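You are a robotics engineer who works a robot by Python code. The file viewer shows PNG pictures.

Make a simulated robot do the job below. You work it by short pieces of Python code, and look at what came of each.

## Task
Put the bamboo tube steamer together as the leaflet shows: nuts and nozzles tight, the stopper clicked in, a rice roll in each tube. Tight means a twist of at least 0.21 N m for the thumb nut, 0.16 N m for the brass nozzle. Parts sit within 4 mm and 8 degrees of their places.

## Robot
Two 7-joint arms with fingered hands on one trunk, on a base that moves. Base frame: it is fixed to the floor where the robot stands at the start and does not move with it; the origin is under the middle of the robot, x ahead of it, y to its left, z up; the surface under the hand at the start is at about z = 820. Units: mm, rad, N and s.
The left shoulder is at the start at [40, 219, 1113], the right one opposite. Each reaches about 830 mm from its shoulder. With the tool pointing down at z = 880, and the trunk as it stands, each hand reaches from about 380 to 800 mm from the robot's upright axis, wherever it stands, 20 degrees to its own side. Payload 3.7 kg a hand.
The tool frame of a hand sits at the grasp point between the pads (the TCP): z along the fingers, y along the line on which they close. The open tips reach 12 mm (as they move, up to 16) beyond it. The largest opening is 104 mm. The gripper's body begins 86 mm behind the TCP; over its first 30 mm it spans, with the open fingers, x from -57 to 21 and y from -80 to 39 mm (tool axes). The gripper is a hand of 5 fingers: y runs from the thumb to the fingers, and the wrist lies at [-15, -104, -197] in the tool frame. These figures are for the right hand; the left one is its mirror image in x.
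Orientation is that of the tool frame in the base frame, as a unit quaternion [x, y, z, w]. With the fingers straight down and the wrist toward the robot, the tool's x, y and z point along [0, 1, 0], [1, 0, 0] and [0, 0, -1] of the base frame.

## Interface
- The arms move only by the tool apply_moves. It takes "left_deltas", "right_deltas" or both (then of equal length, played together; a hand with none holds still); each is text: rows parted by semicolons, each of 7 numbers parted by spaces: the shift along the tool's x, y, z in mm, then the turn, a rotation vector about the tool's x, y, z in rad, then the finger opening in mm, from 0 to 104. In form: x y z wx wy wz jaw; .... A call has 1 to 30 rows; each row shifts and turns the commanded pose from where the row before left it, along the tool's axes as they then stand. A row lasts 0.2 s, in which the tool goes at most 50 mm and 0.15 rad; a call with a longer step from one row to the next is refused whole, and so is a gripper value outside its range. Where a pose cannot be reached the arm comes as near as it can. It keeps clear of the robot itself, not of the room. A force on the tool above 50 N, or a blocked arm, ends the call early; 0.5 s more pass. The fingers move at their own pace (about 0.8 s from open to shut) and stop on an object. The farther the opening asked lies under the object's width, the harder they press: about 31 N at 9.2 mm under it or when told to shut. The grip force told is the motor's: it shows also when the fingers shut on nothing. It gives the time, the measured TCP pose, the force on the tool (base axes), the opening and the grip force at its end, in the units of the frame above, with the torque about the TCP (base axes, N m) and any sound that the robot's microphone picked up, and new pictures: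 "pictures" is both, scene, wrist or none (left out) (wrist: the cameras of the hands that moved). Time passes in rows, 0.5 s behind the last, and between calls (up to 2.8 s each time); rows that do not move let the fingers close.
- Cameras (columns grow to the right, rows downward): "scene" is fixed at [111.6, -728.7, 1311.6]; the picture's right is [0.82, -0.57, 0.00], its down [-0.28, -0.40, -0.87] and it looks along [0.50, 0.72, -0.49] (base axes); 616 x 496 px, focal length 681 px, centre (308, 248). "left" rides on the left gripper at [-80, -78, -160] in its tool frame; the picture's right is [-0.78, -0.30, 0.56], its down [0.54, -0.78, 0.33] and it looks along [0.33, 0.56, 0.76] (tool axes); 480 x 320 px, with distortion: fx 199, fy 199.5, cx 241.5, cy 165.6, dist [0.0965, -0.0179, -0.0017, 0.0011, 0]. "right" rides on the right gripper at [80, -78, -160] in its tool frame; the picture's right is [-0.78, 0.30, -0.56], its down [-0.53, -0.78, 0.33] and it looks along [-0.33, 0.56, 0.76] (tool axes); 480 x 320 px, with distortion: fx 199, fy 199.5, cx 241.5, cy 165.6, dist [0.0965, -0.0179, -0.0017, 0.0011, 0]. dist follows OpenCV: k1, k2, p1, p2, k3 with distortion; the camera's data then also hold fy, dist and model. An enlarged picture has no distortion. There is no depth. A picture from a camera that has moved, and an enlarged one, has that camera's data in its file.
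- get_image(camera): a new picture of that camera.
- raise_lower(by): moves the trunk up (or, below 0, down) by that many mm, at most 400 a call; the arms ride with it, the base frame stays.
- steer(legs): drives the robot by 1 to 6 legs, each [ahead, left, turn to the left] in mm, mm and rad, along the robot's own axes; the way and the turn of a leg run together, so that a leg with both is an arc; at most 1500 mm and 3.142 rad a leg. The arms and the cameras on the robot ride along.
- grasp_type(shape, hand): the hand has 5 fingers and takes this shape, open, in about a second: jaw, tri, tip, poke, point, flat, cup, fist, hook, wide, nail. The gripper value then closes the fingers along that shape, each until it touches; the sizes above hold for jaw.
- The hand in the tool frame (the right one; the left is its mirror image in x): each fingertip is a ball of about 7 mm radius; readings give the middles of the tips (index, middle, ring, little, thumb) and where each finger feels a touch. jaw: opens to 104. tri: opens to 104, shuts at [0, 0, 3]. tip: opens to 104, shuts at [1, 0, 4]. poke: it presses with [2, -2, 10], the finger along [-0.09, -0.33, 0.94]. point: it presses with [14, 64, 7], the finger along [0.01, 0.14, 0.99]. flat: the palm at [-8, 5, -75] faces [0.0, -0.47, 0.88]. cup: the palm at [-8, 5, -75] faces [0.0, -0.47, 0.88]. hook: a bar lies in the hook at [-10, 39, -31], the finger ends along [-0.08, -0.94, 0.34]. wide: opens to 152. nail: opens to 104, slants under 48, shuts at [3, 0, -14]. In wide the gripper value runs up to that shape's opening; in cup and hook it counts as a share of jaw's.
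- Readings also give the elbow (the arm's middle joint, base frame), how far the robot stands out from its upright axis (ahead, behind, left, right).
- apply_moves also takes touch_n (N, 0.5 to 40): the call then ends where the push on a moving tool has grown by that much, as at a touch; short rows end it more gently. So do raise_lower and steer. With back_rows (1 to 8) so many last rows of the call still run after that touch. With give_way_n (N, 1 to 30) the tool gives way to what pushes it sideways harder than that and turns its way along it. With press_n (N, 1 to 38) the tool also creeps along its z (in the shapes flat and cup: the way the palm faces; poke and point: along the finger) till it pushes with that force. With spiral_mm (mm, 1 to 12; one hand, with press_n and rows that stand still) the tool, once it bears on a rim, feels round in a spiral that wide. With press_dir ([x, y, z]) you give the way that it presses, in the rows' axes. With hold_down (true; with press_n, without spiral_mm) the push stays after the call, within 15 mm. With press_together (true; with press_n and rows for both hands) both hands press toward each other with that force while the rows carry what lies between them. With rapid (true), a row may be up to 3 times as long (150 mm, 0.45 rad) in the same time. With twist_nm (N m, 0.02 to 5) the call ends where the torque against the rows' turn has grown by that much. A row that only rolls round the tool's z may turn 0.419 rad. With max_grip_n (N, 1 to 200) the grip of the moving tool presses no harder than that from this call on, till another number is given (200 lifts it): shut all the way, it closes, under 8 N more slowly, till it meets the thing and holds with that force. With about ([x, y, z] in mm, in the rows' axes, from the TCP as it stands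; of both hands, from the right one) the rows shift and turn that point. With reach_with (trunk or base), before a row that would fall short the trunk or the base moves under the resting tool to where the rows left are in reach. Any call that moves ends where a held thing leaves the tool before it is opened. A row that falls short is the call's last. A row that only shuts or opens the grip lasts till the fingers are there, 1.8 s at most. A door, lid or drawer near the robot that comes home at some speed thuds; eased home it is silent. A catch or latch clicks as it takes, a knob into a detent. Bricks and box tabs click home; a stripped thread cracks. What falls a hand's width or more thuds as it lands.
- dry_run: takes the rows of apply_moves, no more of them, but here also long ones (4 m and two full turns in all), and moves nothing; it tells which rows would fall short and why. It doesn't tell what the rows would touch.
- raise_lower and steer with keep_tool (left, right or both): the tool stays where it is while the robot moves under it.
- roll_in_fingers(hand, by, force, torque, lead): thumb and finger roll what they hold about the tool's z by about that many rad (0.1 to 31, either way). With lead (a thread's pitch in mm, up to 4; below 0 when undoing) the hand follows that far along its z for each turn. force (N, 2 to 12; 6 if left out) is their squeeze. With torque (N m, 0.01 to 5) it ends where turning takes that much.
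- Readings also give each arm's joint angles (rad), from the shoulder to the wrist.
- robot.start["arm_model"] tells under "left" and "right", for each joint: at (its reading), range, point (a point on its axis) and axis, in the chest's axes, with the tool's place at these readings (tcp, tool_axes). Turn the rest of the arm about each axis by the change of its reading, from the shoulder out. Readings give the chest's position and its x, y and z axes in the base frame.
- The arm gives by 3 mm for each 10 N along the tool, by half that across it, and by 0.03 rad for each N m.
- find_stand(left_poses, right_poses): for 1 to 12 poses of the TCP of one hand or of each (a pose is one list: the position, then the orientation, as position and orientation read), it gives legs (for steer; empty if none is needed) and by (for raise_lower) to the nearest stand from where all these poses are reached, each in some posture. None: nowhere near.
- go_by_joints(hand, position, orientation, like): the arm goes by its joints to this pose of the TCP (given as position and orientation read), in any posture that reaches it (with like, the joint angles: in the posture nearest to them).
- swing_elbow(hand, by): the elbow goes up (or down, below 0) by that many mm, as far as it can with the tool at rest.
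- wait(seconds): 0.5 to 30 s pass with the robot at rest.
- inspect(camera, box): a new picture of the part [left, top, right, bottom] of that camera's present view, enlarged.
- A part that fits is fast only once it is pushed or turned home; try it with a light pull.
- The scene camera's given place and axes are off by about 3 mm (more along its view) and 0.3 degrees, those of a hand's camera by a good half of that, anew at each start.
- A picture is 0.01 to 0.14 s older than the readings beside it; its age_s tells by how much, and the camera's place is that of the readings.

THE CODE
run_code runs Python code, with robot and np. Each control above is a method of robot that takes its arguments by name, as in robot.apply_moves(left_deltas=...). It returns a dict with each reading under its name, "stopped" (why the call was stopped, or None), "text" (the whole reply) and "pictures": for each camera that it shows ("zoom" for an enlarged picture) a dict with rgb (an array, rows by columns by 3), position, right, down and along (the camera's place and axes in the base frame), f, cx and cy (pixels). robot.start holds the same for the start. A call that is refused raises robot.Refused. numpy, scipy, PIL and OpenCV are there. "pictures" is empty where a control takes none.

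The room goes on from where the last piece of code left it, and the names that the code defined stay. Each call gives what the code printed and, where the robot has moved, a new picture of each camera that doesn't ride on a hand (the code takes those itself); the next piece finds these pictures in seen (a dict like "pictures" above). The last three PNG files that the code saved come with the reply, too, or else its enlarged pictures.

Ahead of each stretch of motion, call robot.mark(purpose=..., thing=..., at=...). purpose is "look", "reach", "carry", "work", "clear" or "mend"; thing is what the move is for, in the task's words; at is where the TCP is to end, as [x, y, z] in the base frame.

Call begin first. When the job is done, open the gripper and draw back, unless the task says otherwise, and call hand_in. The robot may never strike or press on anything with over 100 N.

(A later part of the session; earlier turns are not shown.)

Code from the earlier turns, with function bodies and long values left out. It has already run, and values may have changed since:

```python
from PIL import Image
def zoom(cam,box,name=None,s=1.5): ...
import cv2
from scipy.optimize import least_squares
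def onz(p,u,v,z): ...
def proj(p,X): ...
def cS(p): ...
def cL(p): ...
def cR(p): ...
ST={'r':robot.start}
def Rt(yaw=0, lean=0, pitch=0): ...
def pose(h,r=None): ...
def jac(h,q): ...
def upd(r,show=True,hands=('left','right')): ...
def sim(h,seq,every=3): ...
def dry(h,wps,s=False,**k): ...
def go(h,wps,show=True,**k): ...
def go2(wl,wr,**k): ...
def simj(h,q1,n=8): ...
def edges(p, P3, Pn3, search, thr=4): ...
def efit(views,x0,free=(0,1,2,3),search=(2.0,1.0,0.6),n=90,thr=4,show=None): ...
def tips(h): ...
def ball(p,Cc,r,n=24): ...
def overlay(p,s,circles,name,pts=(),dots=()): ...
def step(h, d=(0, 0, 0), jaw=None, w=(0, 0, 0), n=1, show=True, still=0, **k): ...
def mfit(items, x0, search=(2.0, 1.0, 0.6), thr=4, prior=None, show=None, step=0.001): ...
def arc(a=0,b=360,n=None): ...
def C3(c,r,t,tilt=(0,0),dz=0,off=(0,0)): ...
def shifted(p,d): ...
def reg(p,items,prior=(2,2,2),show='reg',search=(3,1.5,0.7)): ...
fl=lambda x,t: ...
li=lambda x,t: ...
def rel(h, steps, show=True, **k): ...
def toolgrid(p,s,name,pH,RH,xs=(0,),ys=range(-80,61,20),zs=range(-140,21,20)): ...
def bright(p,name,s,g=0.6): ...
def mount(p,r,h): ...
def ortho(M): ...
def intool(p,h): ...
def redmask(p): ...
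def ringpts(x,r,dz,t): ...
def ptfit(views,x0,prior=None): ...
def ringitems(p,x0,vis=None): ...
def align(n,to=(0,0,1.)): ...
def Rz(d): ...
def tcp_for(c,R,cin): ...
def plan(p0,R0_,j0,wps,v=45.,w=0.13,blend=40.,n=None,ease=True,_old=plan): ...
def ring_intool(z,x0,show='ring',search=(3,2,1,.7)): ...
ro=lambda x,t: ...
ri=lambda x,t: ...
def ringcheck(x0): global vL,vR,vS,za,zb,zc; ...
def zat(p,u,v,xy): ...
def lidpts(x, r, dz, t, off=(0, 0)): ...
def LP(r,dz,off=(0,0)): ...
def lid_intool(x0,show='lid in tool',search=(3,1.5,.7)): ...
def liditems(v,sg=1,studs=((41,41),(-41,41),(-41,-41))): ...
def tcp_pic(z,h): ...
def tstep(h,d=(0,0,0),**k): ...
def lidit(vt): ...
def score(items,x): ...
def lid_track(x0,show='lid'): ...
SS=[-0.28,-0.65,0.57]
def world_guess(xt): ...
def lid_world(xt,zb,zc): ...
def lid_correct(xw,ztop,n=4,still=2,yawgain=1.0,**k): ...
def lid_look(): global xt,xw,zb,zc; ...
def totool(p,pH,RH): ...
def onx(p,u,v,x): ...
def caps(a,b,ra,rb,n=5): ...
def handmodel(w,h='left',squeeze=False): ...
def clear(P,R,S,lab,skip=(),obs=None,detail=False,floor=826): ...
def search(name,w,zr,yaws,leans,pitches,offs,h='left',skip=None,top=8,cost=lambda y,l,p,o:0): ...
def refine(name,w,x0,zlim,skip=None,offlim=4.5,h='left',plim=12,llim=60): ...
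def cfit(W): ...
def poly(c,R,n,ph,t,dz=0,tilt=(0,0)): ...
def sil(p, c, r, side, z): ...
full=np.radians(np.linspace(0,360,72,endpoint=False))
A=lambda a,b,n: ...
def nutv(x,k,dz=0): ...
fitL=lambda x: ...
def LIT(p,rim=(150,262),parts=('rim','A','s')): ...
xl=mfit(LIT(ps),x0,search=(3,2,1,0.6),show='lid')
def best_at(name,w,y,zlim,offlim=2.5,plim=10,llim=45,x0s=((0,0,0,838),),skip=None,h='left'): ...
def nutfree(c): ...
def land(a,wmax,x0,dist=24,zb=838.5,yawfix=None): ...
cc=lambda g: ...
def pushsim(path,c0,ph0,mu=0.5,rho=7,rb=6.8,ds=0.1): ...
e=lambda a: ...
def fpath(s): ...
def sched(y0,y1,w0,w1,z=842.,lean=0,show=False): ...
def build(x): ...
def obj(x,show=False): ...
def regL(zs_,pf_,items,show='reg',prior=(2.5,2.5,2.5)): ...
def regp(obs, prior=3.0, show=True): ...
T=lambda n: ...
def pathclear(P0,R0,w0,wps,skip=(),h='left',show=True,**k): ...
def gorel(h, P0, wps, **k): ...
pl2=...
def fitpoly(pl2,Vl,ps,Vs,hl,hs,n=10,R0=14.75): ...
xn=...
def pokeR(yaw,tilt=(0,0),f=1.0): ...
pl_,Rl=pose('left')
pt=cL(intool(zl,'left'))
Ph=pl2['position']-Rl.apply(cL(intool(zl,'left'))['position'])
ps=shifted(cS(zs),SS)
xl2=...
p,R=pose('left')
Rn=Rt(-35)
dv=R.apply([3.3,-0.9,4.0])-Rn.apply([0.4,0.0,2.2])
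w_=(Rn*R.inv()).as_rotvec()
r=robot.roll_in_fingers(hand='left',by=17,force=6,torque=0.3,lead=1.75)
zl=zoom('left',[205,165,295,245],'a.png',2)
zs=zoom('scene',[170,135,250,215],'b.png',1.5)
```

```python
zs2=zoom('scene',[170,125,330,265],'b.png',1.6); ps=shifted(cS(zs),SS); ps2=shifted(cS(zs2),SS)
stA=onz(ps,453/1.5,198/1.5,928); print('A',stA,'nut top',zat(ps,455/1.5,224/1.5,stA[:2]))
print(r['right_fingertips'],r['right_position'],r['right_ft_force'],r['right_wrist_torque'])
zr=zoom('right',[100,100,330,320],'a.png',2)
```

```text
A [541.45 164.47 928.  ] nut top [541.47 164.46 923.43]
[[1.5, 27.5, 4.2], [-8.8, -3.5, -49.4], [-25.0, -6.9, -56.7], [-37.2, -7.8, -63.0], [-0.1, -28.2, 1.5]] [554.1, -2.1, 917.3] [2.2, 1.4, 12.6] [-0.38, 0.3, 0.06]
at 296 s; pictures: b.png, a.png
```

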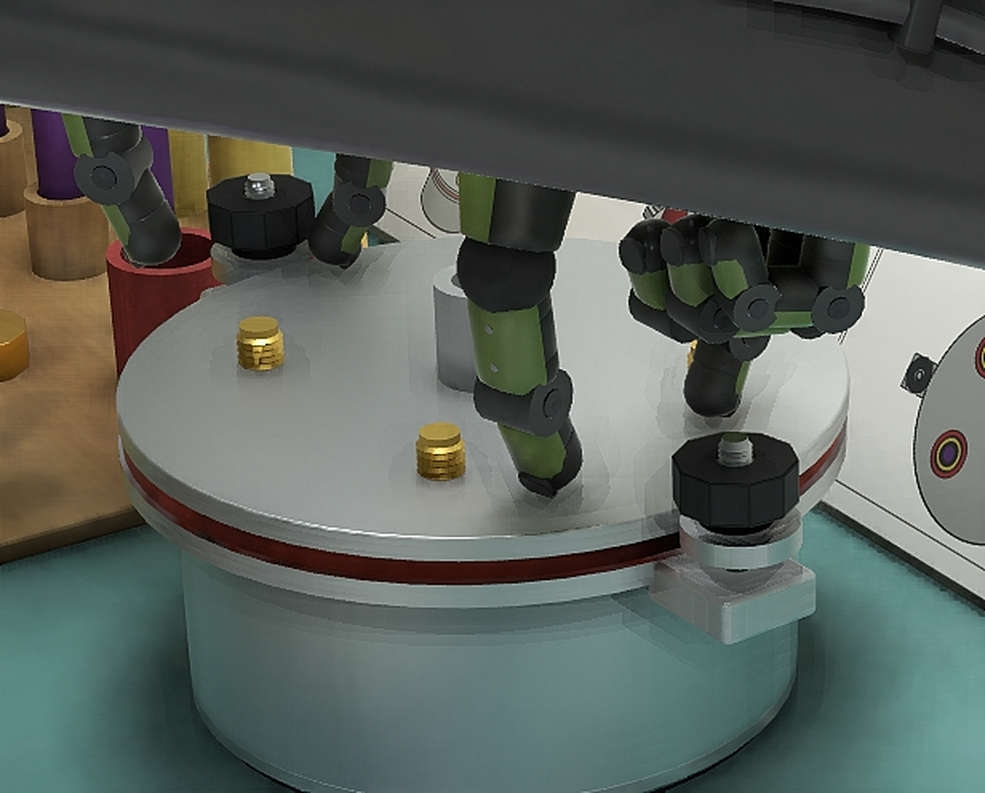

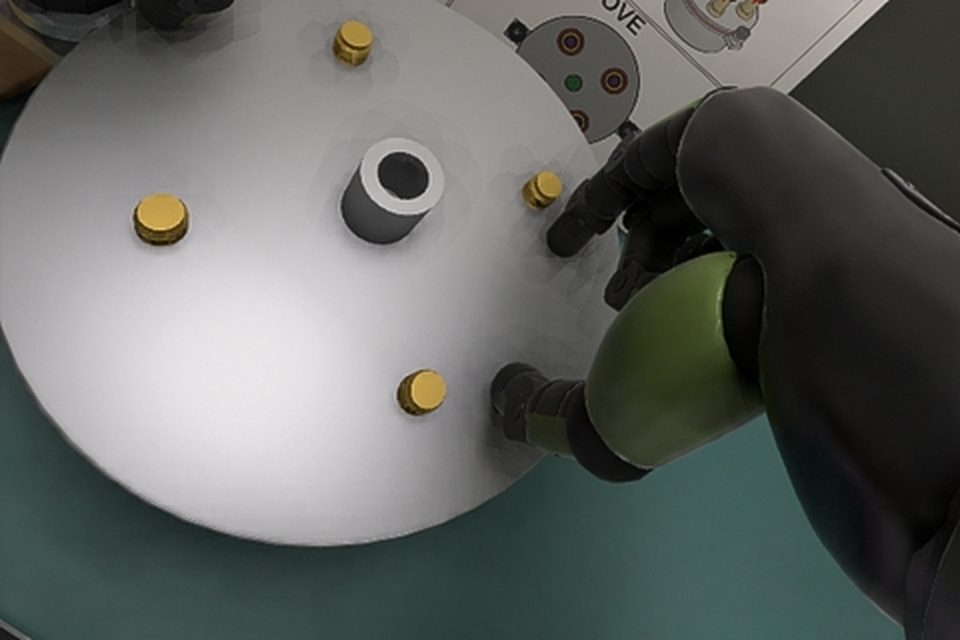

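```python
def truetcp(h,zl_,obs_l,ps_,tipsuv,prior=2.0):
    # obs_l: [(uv,X)] in the hand picture; tipsuv: {finger index: uv in scene picture}
    cam=cL if h=='left' else cR; pl_=cam(zl_); P0=tcp_pic(zl_,h); R=pose(h)[1]; ft=np.array(ST['r'][h+'_fingertips'])
    def res(d):
        r=[(proj(shifted(pl_,d),X)[0]-np.array(uv))*np.linalg.norm(np.array(X)-pl_['position'])/pl_['f'] for uv,X in obs_l]
        for k,uv in tipsuv.items():
            X=P0+d+R.apply(ft[k]); r.append(0.5*(proj(ps_,X)[0]-np.array(uv))*np.linalg.norm(X-ps_['position'])/ps_['f'])
        return np.r_[np.concatenate(r),d/prior*0.3]
    s=least_squares(res,[0,0,0.]); print('true tcp',P0+s.x,'d',s.x,'res',np.abs(s.fun[:-3]).round(2)); return P0+s.x
TCPt=truetcp('left',zl,[((307/2,316/2),stA)],ps,{4:(281/1.5,296/1.5),0:(574/1.5,302/1.5)})
p,R=pose('left'); print('nut top in tool',R.inv().apply(np.r_[stA[:2],923.4]-TCPt))
tgt=np.r_[stA[:2],921.0]-R.apply([-0.3,-0.2,0]); dv=tgt-TCPt; print(dv)
Rn=Rt(-35); 
rows=[(tgt,Rz(a)*Rn,34) for a in (0,)]
for a1 in (-70,-100,-130): 
    dry('left',[(p+dv,None,None),(p+dv,Rz(a1)*R,None)],s=(a1==-100),w=0.13)
```

```text
true tcp [533.14 157.63 918.21] d [ 1.56  0.12 -1.25] res [0.21 0.1  0.13 0.9  0.1  0.52]
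nut top in tool [10.36  2.85 -5.21]
[8.65 6.97 2.79]
12 rows: every row is in reach
16 rows: every row is in reach
   0 [538. 164. 922.] e0.0 elb [ 288.  474. 1114.] [ 0.73  1.14 -0.98  2.24  0.97 -1.01  0.4 ]
   3 [540. 165. 922.] e0.0 elb [ 294.  474. 1121.] [ 0.8   1.14 -1.01  2.11  1.34 -0.95 -0.15]
   6 [540. 165. 922.] e0.0 elb [ 313.  464. 1116.] [ 0.86  1.08 -1.02  1.96  1.64 -1.08 -0.68]
   9 [540. 165. 922.] e0.0 elb [ 341.  445. 1108.] [ 0.92  0.97 -1.03  1.8   1.79 -1.31 -1.08]
   12 [540. 165. 922.] e0.0 elb [ 371.  421. 1103.] [ 0.99  0.86 -1.06  1.67  1.85 -1.54 -1.39]
   15 [540. 165. 922.] e0.1 elb [ 390.  403. 1103.] [ 1.04  0.78 -1.1   1.59  1.85 -1.69 -1.59]
20 rows: every row is in reach
at 296 s; pictures: scene
```

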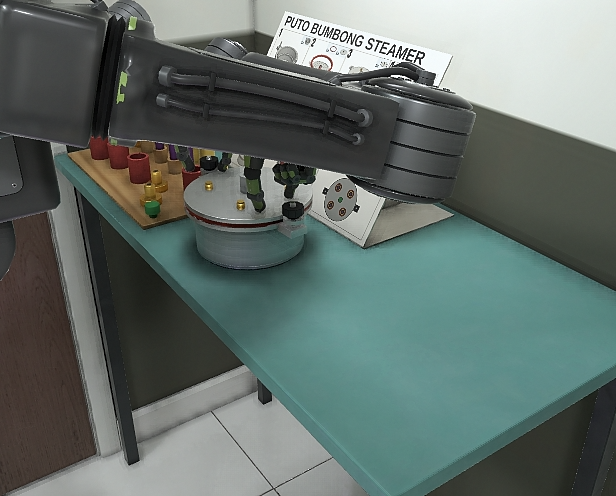

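```python
pl2=shifted(cL(zl),TCPt-tcp_pic(zl,'left'))
V=np.array([(306,207),(368,202),(414,239),(432,312),(413,388),(358,440)])/2
W=np.array([onz(pl2,u,v,923.4) for u,v in V]); an=np.degrees(np.arctan2(W[:,1]-stA[1],W[:,0]-stA[0])); print(an%36,cfit(W))
ph=np.degrees(np.angle(np.exp(1j*np.radians(an)*10).sum()))/10; cand=[ph+18+36*k for k in range(-3,2)]; yw=min(cand,key=lambda a:abs(a+30)); print(cand,yw)
w_=(Rt(yw)*R.inv()).as_rotvec()
r=rel('left',[(dv/2+[0,0,0.7],w_/2,38),(dv/2-[0,0,0.7],w_/2,38)])
print(r['left_fingertips'])
zl=zoom('left',[205,165,295,245],'a.png',2)
zs=zoom('scene',[170,135,250,215],'b.png',1.5)
```

```text
[30.54 30.44 32.47 31.72 33.55 34.04] (array([541.82, 164.61]), np.float64(15.20327338596365))
[np.float64(-93.87546703187738), np.float64(-57.87546703187738), np.float64(-21.875467031877374), np.float64(14.124532968122626), np.float64(50.12453296812262)] -21.875467031877374
left p [540.5 165.5 923.5] yaw -21.8 z [-0. -0. -1.] F [-0.1, 1.2, 0.3] T [0.02, 0.0, 0.01] w 36.9 g 0.1 elb [295.6, 467.1, 1094.8] q [0.696, 1.086, -0.953, 2.313, 0.74, -1.19, 0.766]
  * right_still pressing with : 24
  * left joints allow a turn about the tool's z of : [3.84, -0.873]
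  t 297.0 chest [141.5, -24.2, 1213.9]
[[-0.4, 26.8, 3.8], [8.4, -4.4, -47.2], [24.2, -6.8, -55.3], [36.3, -7.8, -62.0], [-0.1, -25.9, 3.3]]
at 297 s; pictures: scene, a.png, b.png
```

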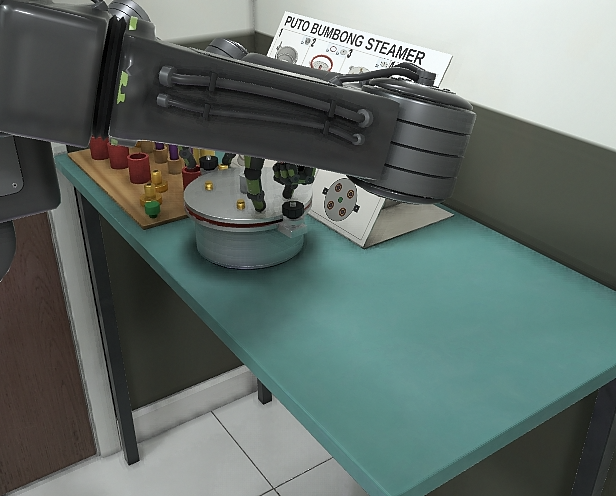

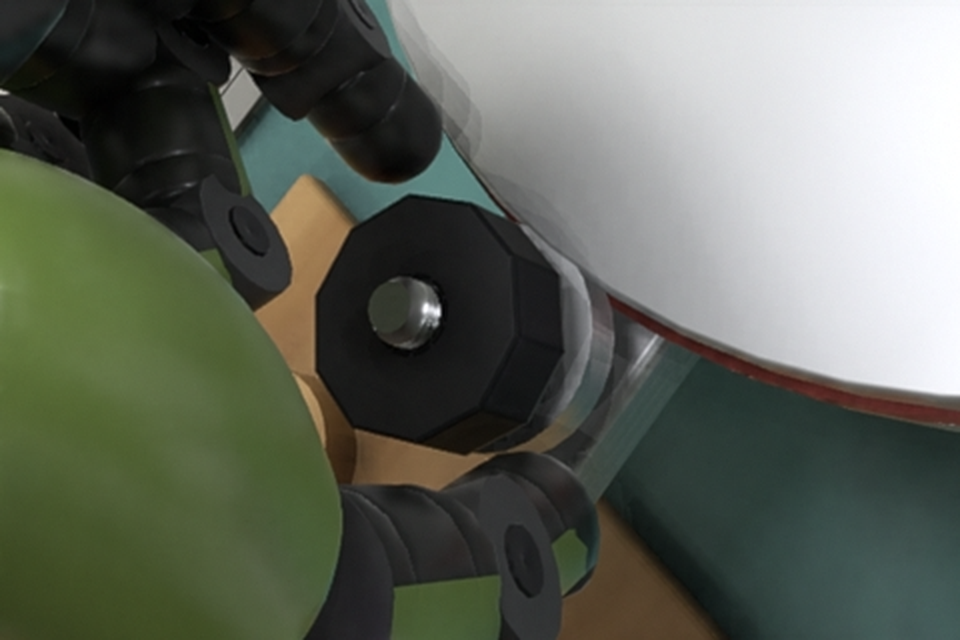

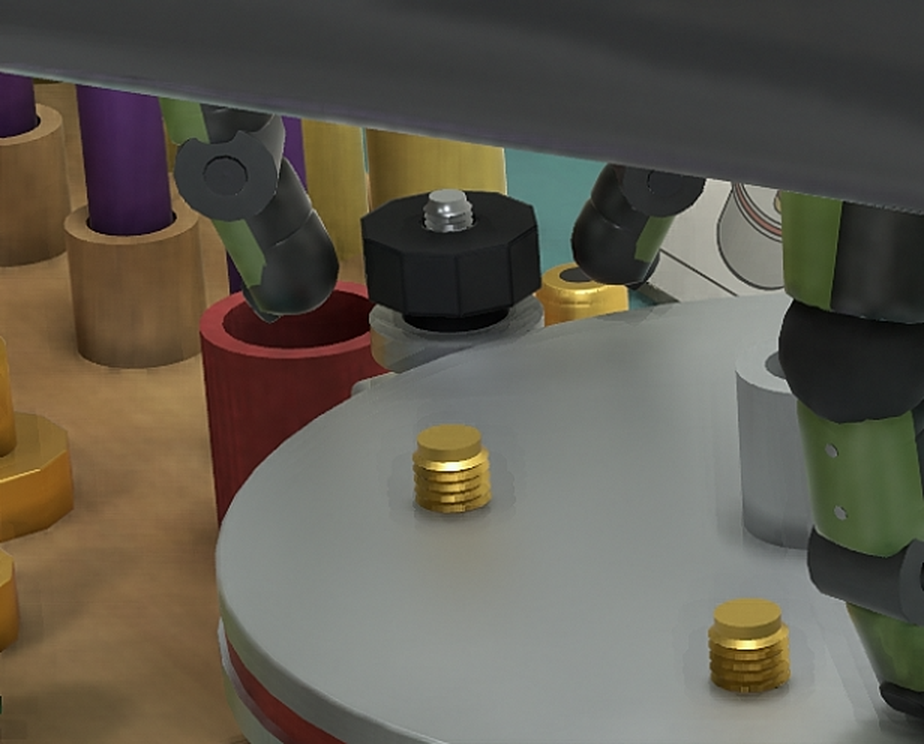

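```python
print({k:v for k,v in r.items() if k.startswith('right')})
ims=[]
for i in range(4):
    z=zoom('scene',[235,165,315,235]); ims.append(z['rgb']); print(z.get('age_s'))
im=np.concatenate([np.concatenate(ims[:2],1),np.concatenate(ims[2:],1)],0); Image.fromarray(im).save('a.png')
print([float(np.abs(ims[i].astype(int)-ims[0]).mean()) for i in range(4)])
g=robot.get_image(camera='scene'); print(g['text'][:300])
```

```text
{'right_position': [554.8, -0.3, 917.4], 'right_orientation': [0.628, 0.777, 0.031, -0.034], 'right_ft_force': [-2.8, -3.6, 40.6], 'right_still pressing with': 24, 'right_wrist_torque': [0.06, 1.13, 0.0], 'right_gripper_width': 41.3, 'right_grasp_force': 1.1, 'right_shape': 'tip', 'right_fingertips': [[1.5, 25.6, 3.1], [-9.2, -3.8, -50.4], [-24.6, -6.7, -57.5], [-37.0, -8.1, -64.6], [0.2, -26.5, 1.6]], 'right_joint angles': [1.269, 0.401, -1.62, 2.059, -2.538, 1.415, -1.599], 'right_elbow': [465.6, -351.4, 1124.1]}
0.113
0.113
0.113
0.113
[0.0, 0.8006236035469907, 0.8018171344784248, 0.8002843091048736]
taken
at 297 s; pictures: a.png
```

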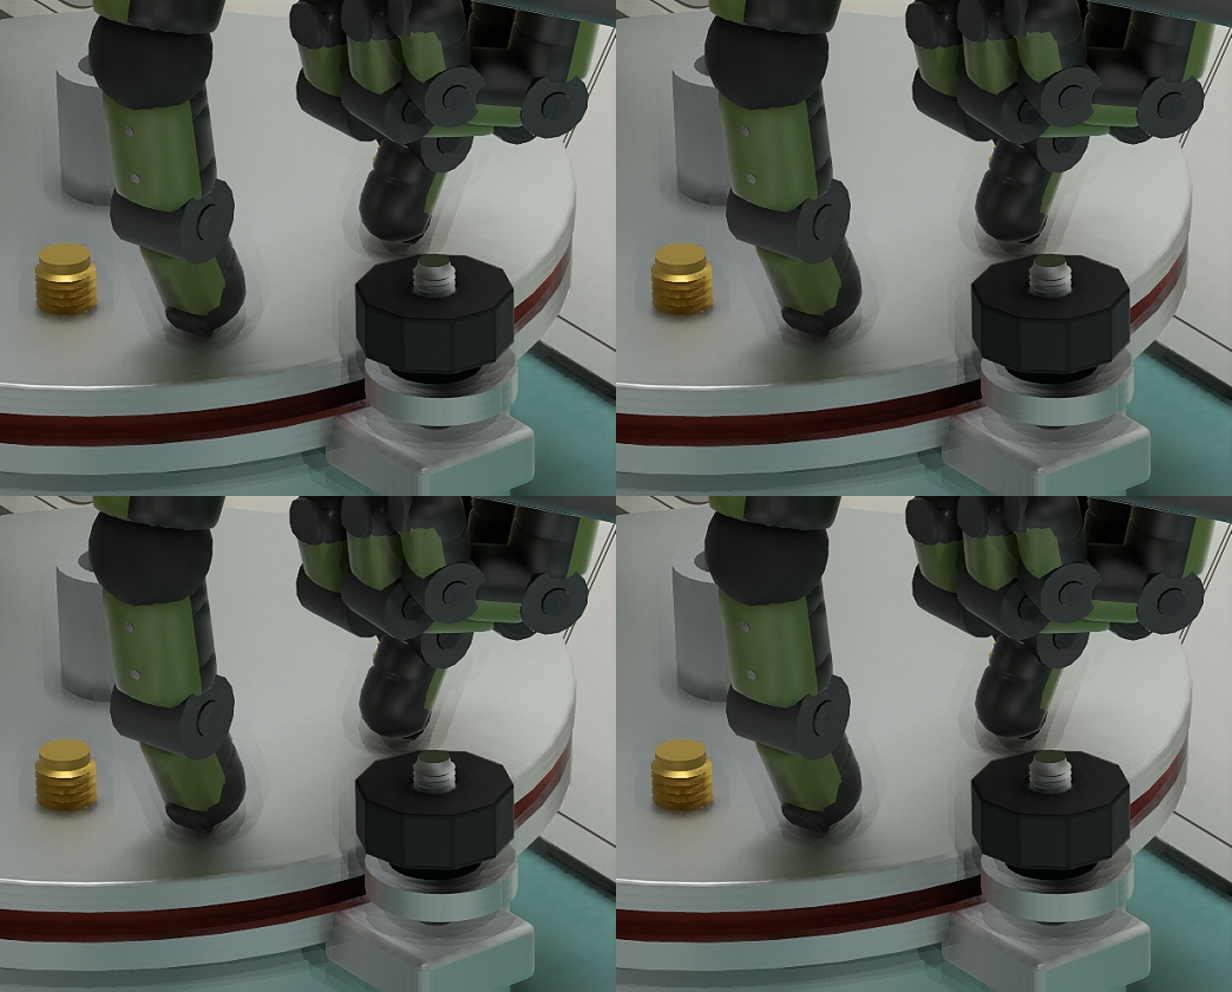

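```python
robot.mark(purpose='mend',thing='lid (steady the hold on it)',at=[554,-1,918])
r=rel('right',[((0,0,0.8),)]+[((0,0,0),)]*3)
print(r['right_fingertips'])
zs=zoom('scene',[170,125,330,265],'b.png',1.6)
zl=zoom('left',[205,165,295,245],'a.png',2)
```

```text
right p [554.9  -0.4 917.8] yaw 12.2 z [-0.01  0.09 -1.  ] F [0.6, 0.3, 17.7] T [0.0, -0.15, 0.01] w 44.3 g 0.0 elb [464.9, -348.6, 1125.5] q [1.272, 0.4, -1.62, 2.061, -2.534, 1.417, -1.599]
  * left_mean force : [-0.01, 0.03, 0.15]
  * right_mean force : [-0.65, -0.97, 21.65]
  * right_touch : [[2.9, 30.2, 10.7], None, None, None, [-1.0, -31.4, 11.4]]
  * right joints allow a turn about the tool's z of : [5.061, -1.047]
  t 298.0 chest [142.1, -24.1, 1213.9]
[[-0.2, 28.0, 4.8], [-8.9, -3.9, -46.9], [-24.9, -7.8, -55.1], [-36.0, -7.4, -61.9], [0.9, -30.2, 1.6]]
at 298 s; pictures: scene, b.png, a.png
```

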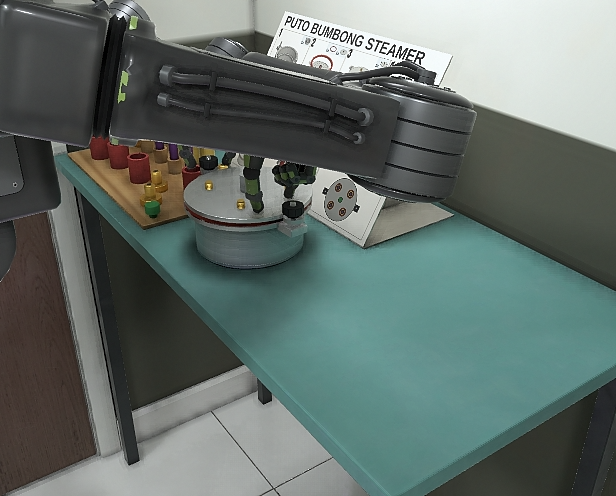

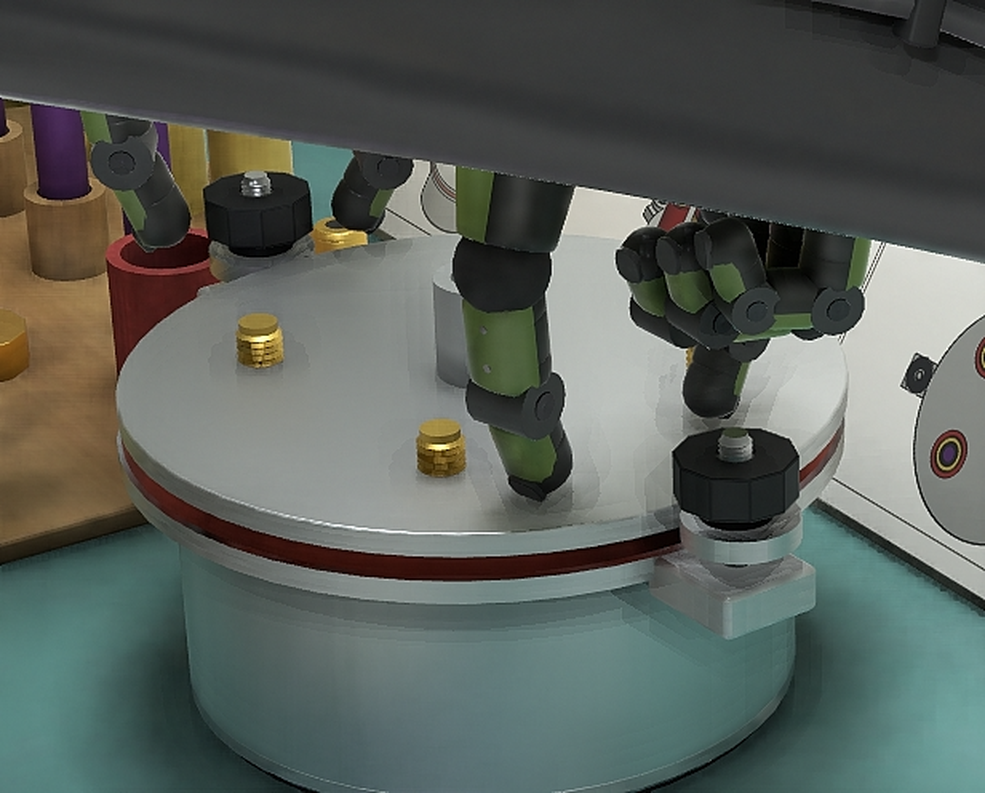

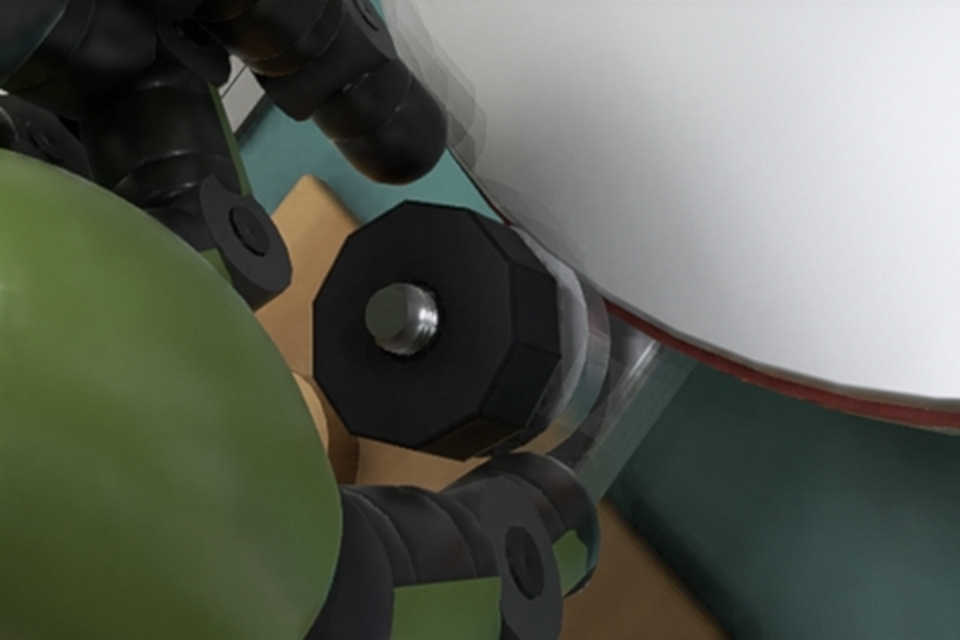

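```python
pt=cL(intool(zl,'left')); cT=onz(pt,410/2,320/2,-2.4); print(cT)
p,R=pose('left'); dv=R.apply([cT[0]+0.3,cT[1]+0.3,0.3])
robot.mark(purpose='work',thing='second thumb nut (tighten)',at=[541,166,921])
r=rel('left',[(dv,None,38),((0,0,0),None,0)]+[((0,0,0),None,0)]*4,max_grip_n=22)
print(r['left_fingertips'],r['right_ft_force'],r['right_fingertips'])
zl=zoom('left',[205,165,295,245],'a.png',2)
zs=zoom('scene',[170,135,250,215],'b.png',1.5)
```

```text
[ 1.28 -1.   -2.4 ]
left p [537.6 159.3 925.2] yaw -22.3 z [ 0.   -0.01 -1.  ] F [-2.8, -10.7, 6.8] T [-0.05, 0.06, 0.03] w 14.1 g 22.3 elb [293.2, 466.0, 1095.4] q [0.698, 1.084, -0.951, 2.321, 0.742, -1.189, 0.768]
  * left_mean force : [-1.48, -4.71, 5.31]
  * left_touch : [[0.5, 8.4, 5.3], None, None, None, None]
  * right_mean force : [-0.13, 0.31, 21.56]
  * right_touch : [[3.6, 30.9, 10.2], None, None, None, [-3.2, -30.2, 11.3]]
  * left joints allow a turn about the tool's z of : [3.84, -1.92]
  t 300.3 chest [141.6, -26.3, 1212.3]
[[-2.5, 10.1, 2.5], [7.3, -0.8, -51.1], [24.8, -6.9, -61.6], [36.8, -7.1, -67.0], [-7.2, -1.8, -1.4]] [-0.7, 1.9, 20.3] [[-0.3, 28.7, 4.4], [-8.9, -3.9, -46.9], [-24.9, -7.8, -55.1], [-36.2, -8.2, -61.9], [-0.2, -28.9, 2.5]]
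at 300 s; pictures: scene, a.png, b.png
```

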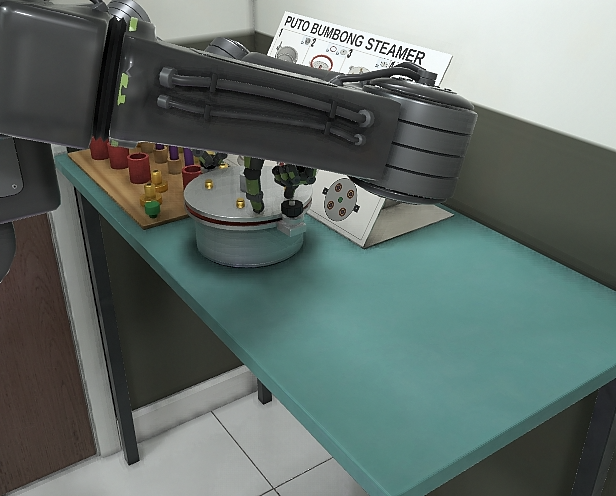

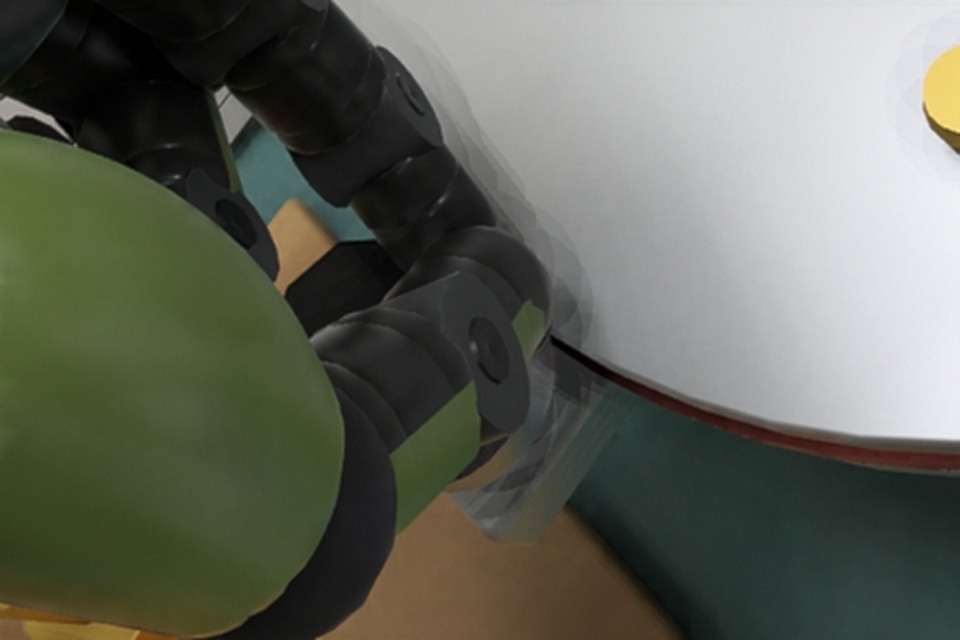

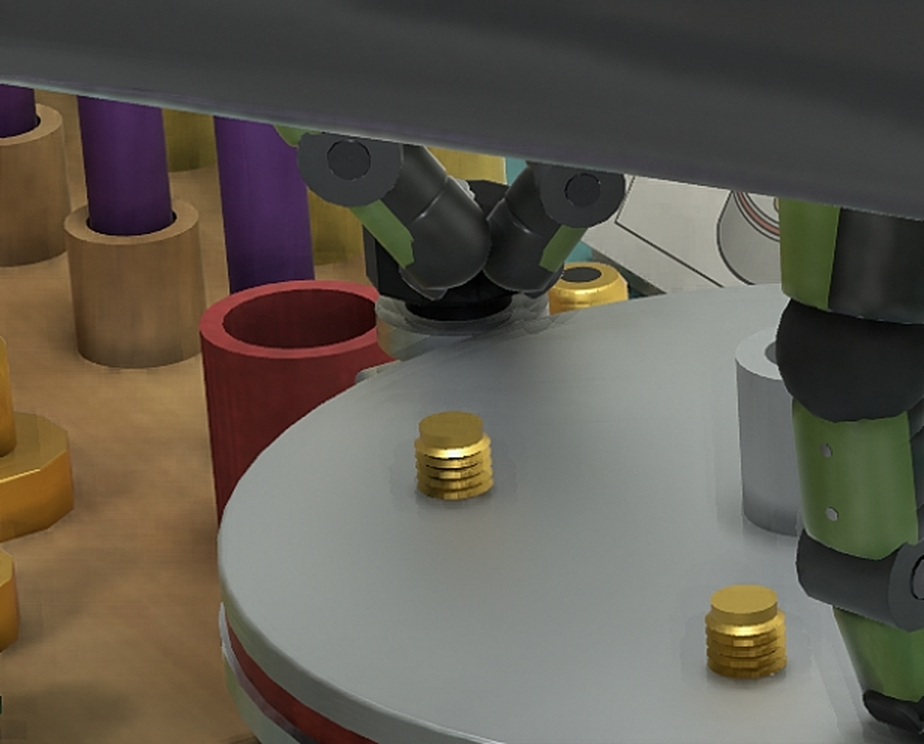

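```python
robot.mark(purpose='mend',thing='second thumb nut (grip it anew)',at=[544,170,920])
r=rel('left',[((0,0,0),None,42),((0,0,0),None,42)],max_grip_n=12)
print(r['left_fingertips'],r['right_ft_force'],r['right_fingertips'])
zl=zoom('left',[205,165,295,245],'a.png',2)
zs=zoom('scene',[170,135,250,215],'b.png',1.5)
zs2=zoom('scene',[170,125,330,265],'c.png',1.6)
```

```text
left p [537.9 158.1 925.6] yaw -22.4 z [ 0.   -0.01 -1.  ] F [0.1, 0.2, -0.4] T [0.01, 0.03, 0.01] w 38.1 g 0.1 elb [297.9, 464.4, 1095.6] q [0.698, 1.075, -0.951, 2.323, 0.74, -1.192, 0.77]
  * left_mean force : [-0.42, -0.2, 0.1]
  * right_mean force : [-0.99, -1.05, 23.56]
  * right_touch : [[2.8, 29.6, 11.7], None, None, None, None]
  * left joints allow a turn about the tool's z of : [3.84, -0.873]
  t 304.7 chest [141.4, -23.7, 1213.1]
[[-2.1, 23.7, 3.9], [8.6, -2.1, -45.1], [25.0, -6.8, -54.9], [37.2, -7.7, -62.2], [-0.7, -28.7, 2.3]] [-1.0, -0.1, 20.4] [[0.3, 28.3, 3.4], [-7.7, -5.2, -47.3], [-24.9, -7.8, -55.1], [-36.2, -8.2, -61.9], [-0.2, -28.9, 2.5]]
at 305 s; pictures: scene, a.png, b.png, c.png
```

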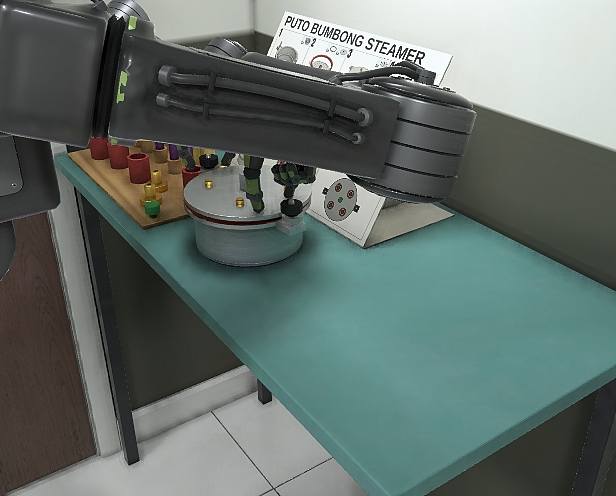

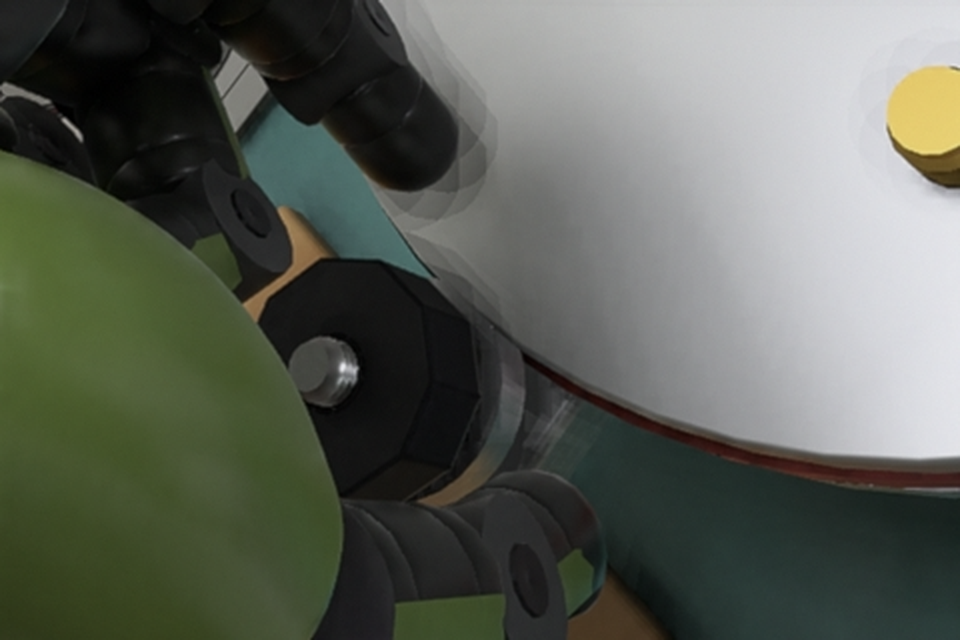

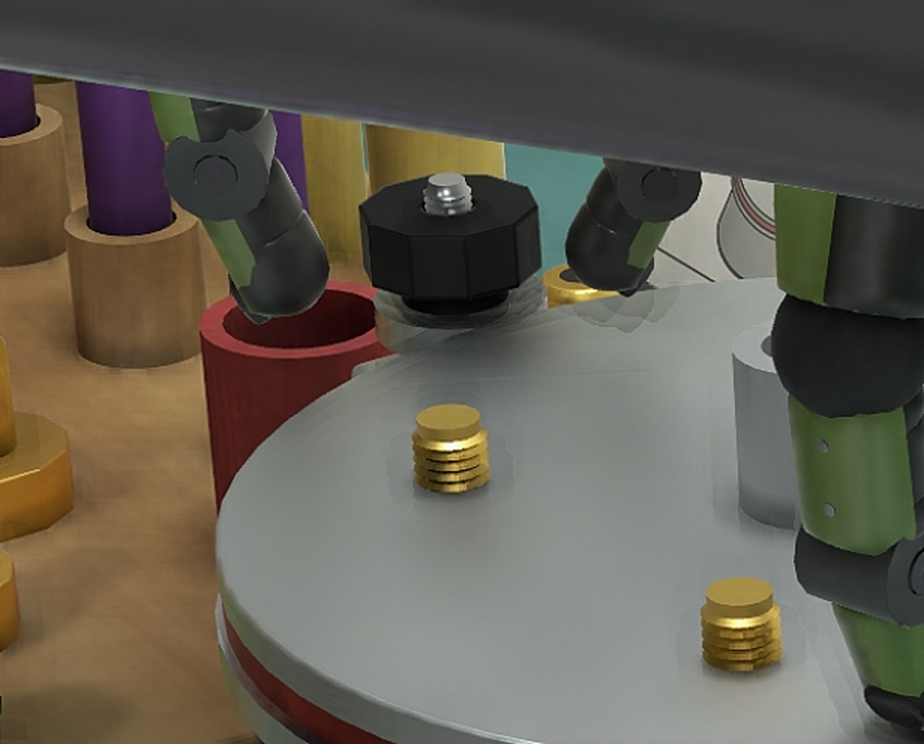

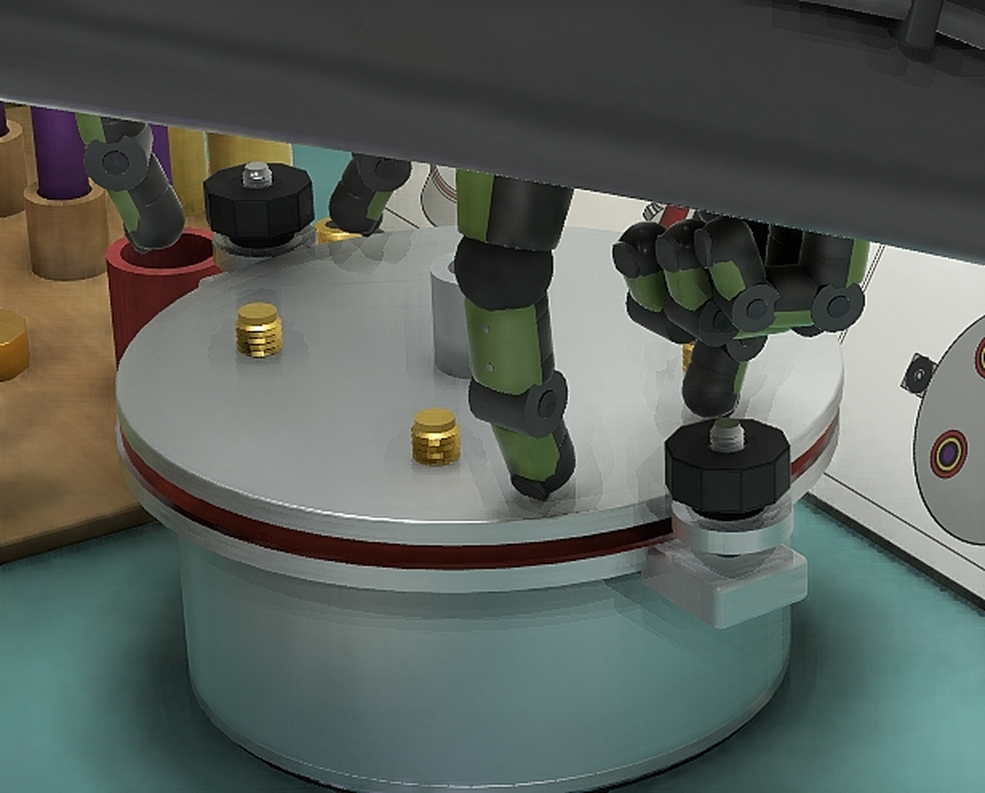

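```python
za=zoom('scene',[255,185,315,245])
out=[]
for i in range(3):
    r=robot.wait(seconds=0.7); ST['r']=r; out.append((r['right_ft_force'],r['right_mean force'],r['right_position'],r.get('right_touch'),r['right_fingertips'][0],r['right_fingertips'][4])); print(out[-1])
zb=zoom('scene',[255,185,315,245])
Image.fromarray(np.concatenate([za['rgb'],zb['rgb']],1)).save('a.png')
ga=cv2.cvtColor(za['rgb'],cv2.COLOR_RGB2GRAY).astype(np.float32)[150:,200:]; gb=cv2.cvtColor(zb['rgb'],cv2.COLOR_RGB2GRAY).astype(np.float32)[150:,200:]
print(cv2.phaseCorrelate(ga,gb))
```

```text
([-0.9, -0.3, 24.5], [-1.72, -0.89, 23.67], [553.2, -1.4, 919.8], [[2.7, 30.2, 11.9], None, None, None, [-4.0, -31.5, 10.8]], [0.3, 28.3, 3.4], [-0.2, -28.9, 2.5])
([-1.6, -1.6, 23.3], [-1.59, -0.9, 23.57], [553.4, -1.3, 919.6], [[2.3, 29.1, 11.9], None, None, None, [-4.7, -30.8, 10.7]], [0.3, 28.3, 3.4], [-0.2, -28.9, 2.5])
([-2.1, -1.3, 24.5], [-1.56, -1.06, 23.52], [553.3, -1.3, 919.6], [[2.1, 30.1, 12.3], None, None, None, [-4.0, -31.5, 10.6]], [0.3, 28.3, 3.4], [-0.2, -28.9, 2.5])
((0.029363563471179077, 0.013281707209955584), 1.0009139743852027)
at 307 s; pictures: scene, a.png
```

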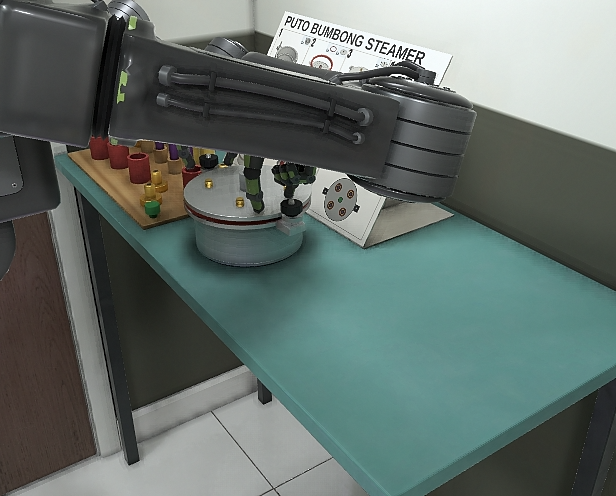

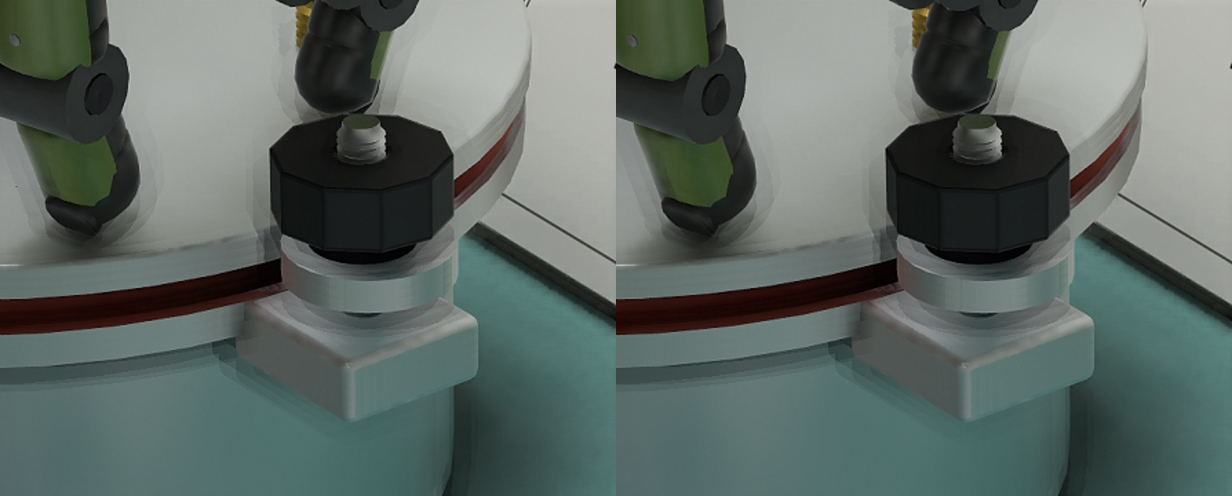

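```python
za=zoom('scene',[235,195,300,240]); bright(za,'a.png',1.6,0.55)
zb=zoom('scene',[180,180,250,240]); bright(zb,'b.png',1.6,0.55)
zc=zoom('left',[260,170,400,270]); bright(zc,'c.png',2,0.55)
```

```text
at 307 s; pictures: a.png, b.png, c.png
```

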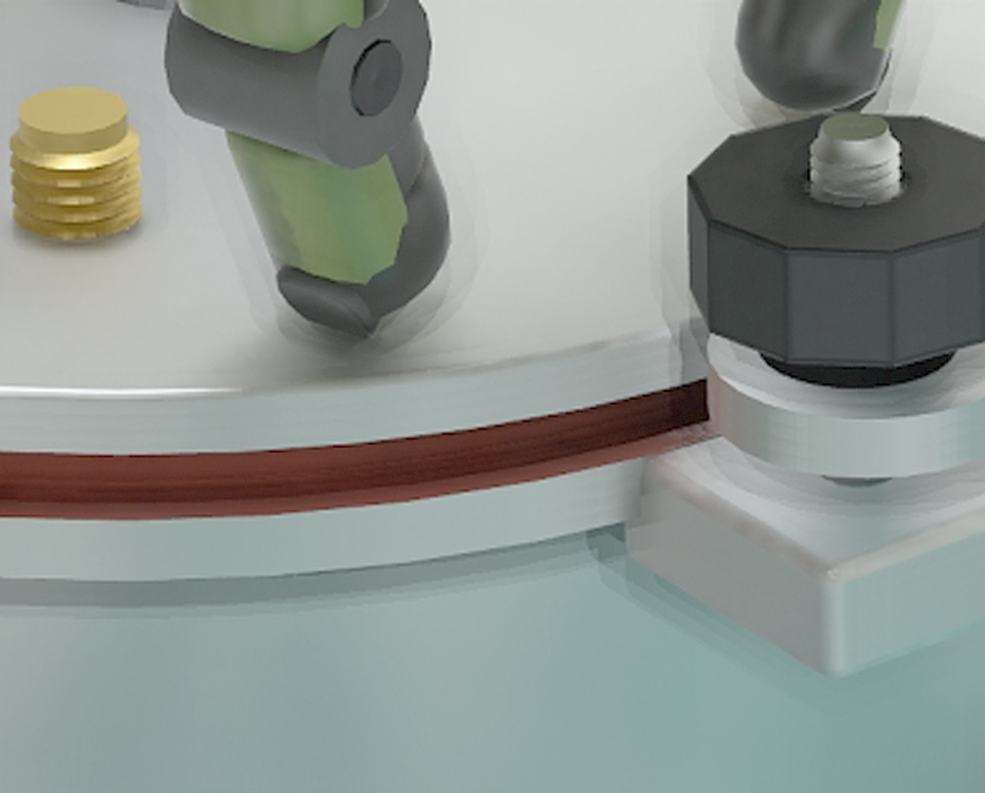

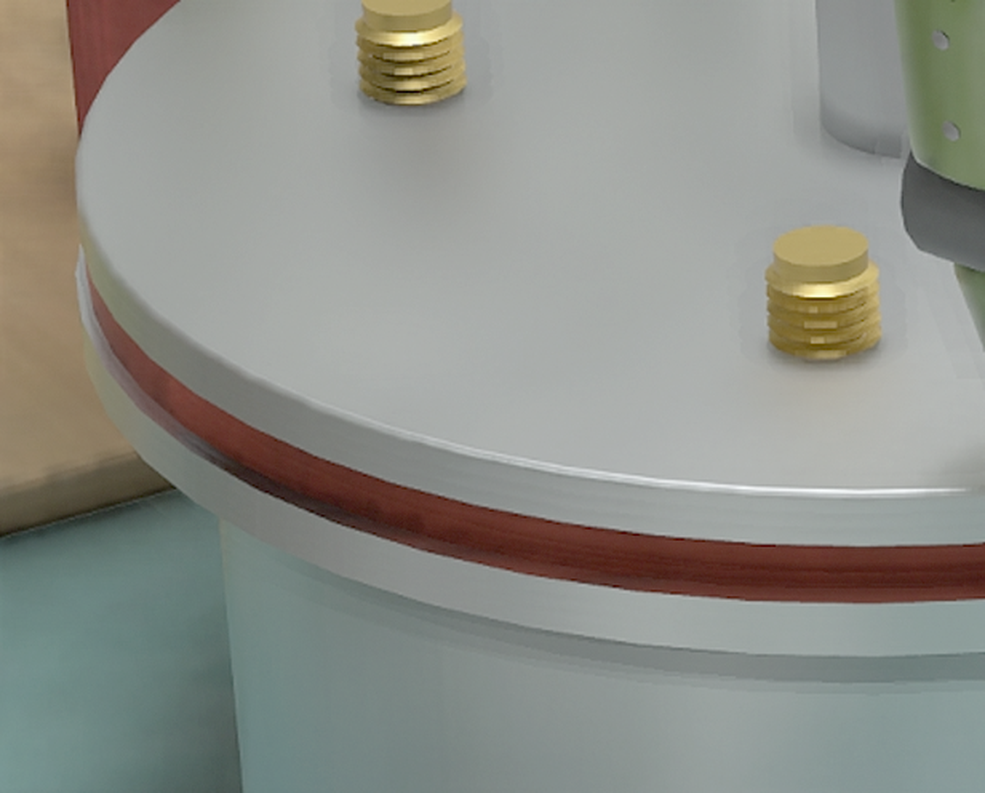

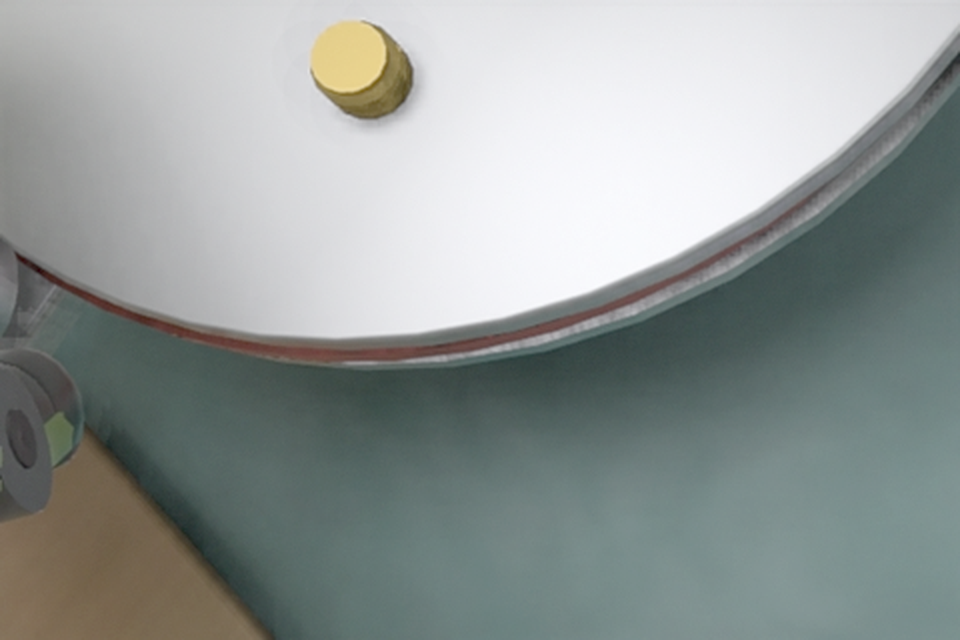

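```python
zl=zoom('left',[205,165,295,245],'a.png',2); zs=zoom('scene',[170,135,250,215],'b.png',1.5); ps=shifted(cS(zs),SS)
stA=onz(ps,446/1.5,179/1.5,928); ps2=shifted(cS(zs2),SS); stB=onz(ps2,727/1.6,424/1.6,928); print(stA,stB,(stA+stB)/2,np.linalg.norm(stA-stB))
print('nut top',zat(ps,448/1.5,206/1.5,stA[:2]))
TCPt=truetcp('left',zl,[((309/2,368/2),stA)],ps,{4:(284/1.5,272/1.5),0:(609/1.5,248/1.5)})
p,R=pose('left'); print(p,R.inv().apply(np.r_[stA[:2],923.4]-TCPt), r['left_fingertips'])
```

```text
[544.46 172.82 928.  ] [559.11 -38.49 928.  ] [551.78  67.16 928.  ] 211.81821308943873
nut top [544.46 172.82 923.23]
true tcp [538.29 158.38 923.98] d [ 0.34  0.43 -0.43] res [0.41 0.48 0.35 0.51 1.37 0.27]
[538.  158.1 925.6] [15.71  0.19  0.38] [[-1.3, 27.7, 3.5], [9.5, -3.5, -47.2], [25.0, -6.8, -54.9], [37.2, -7.7, -62.2], [-0.7, -28.7, 2.3]]
at 307 s; pictures: a.png, b.png
```

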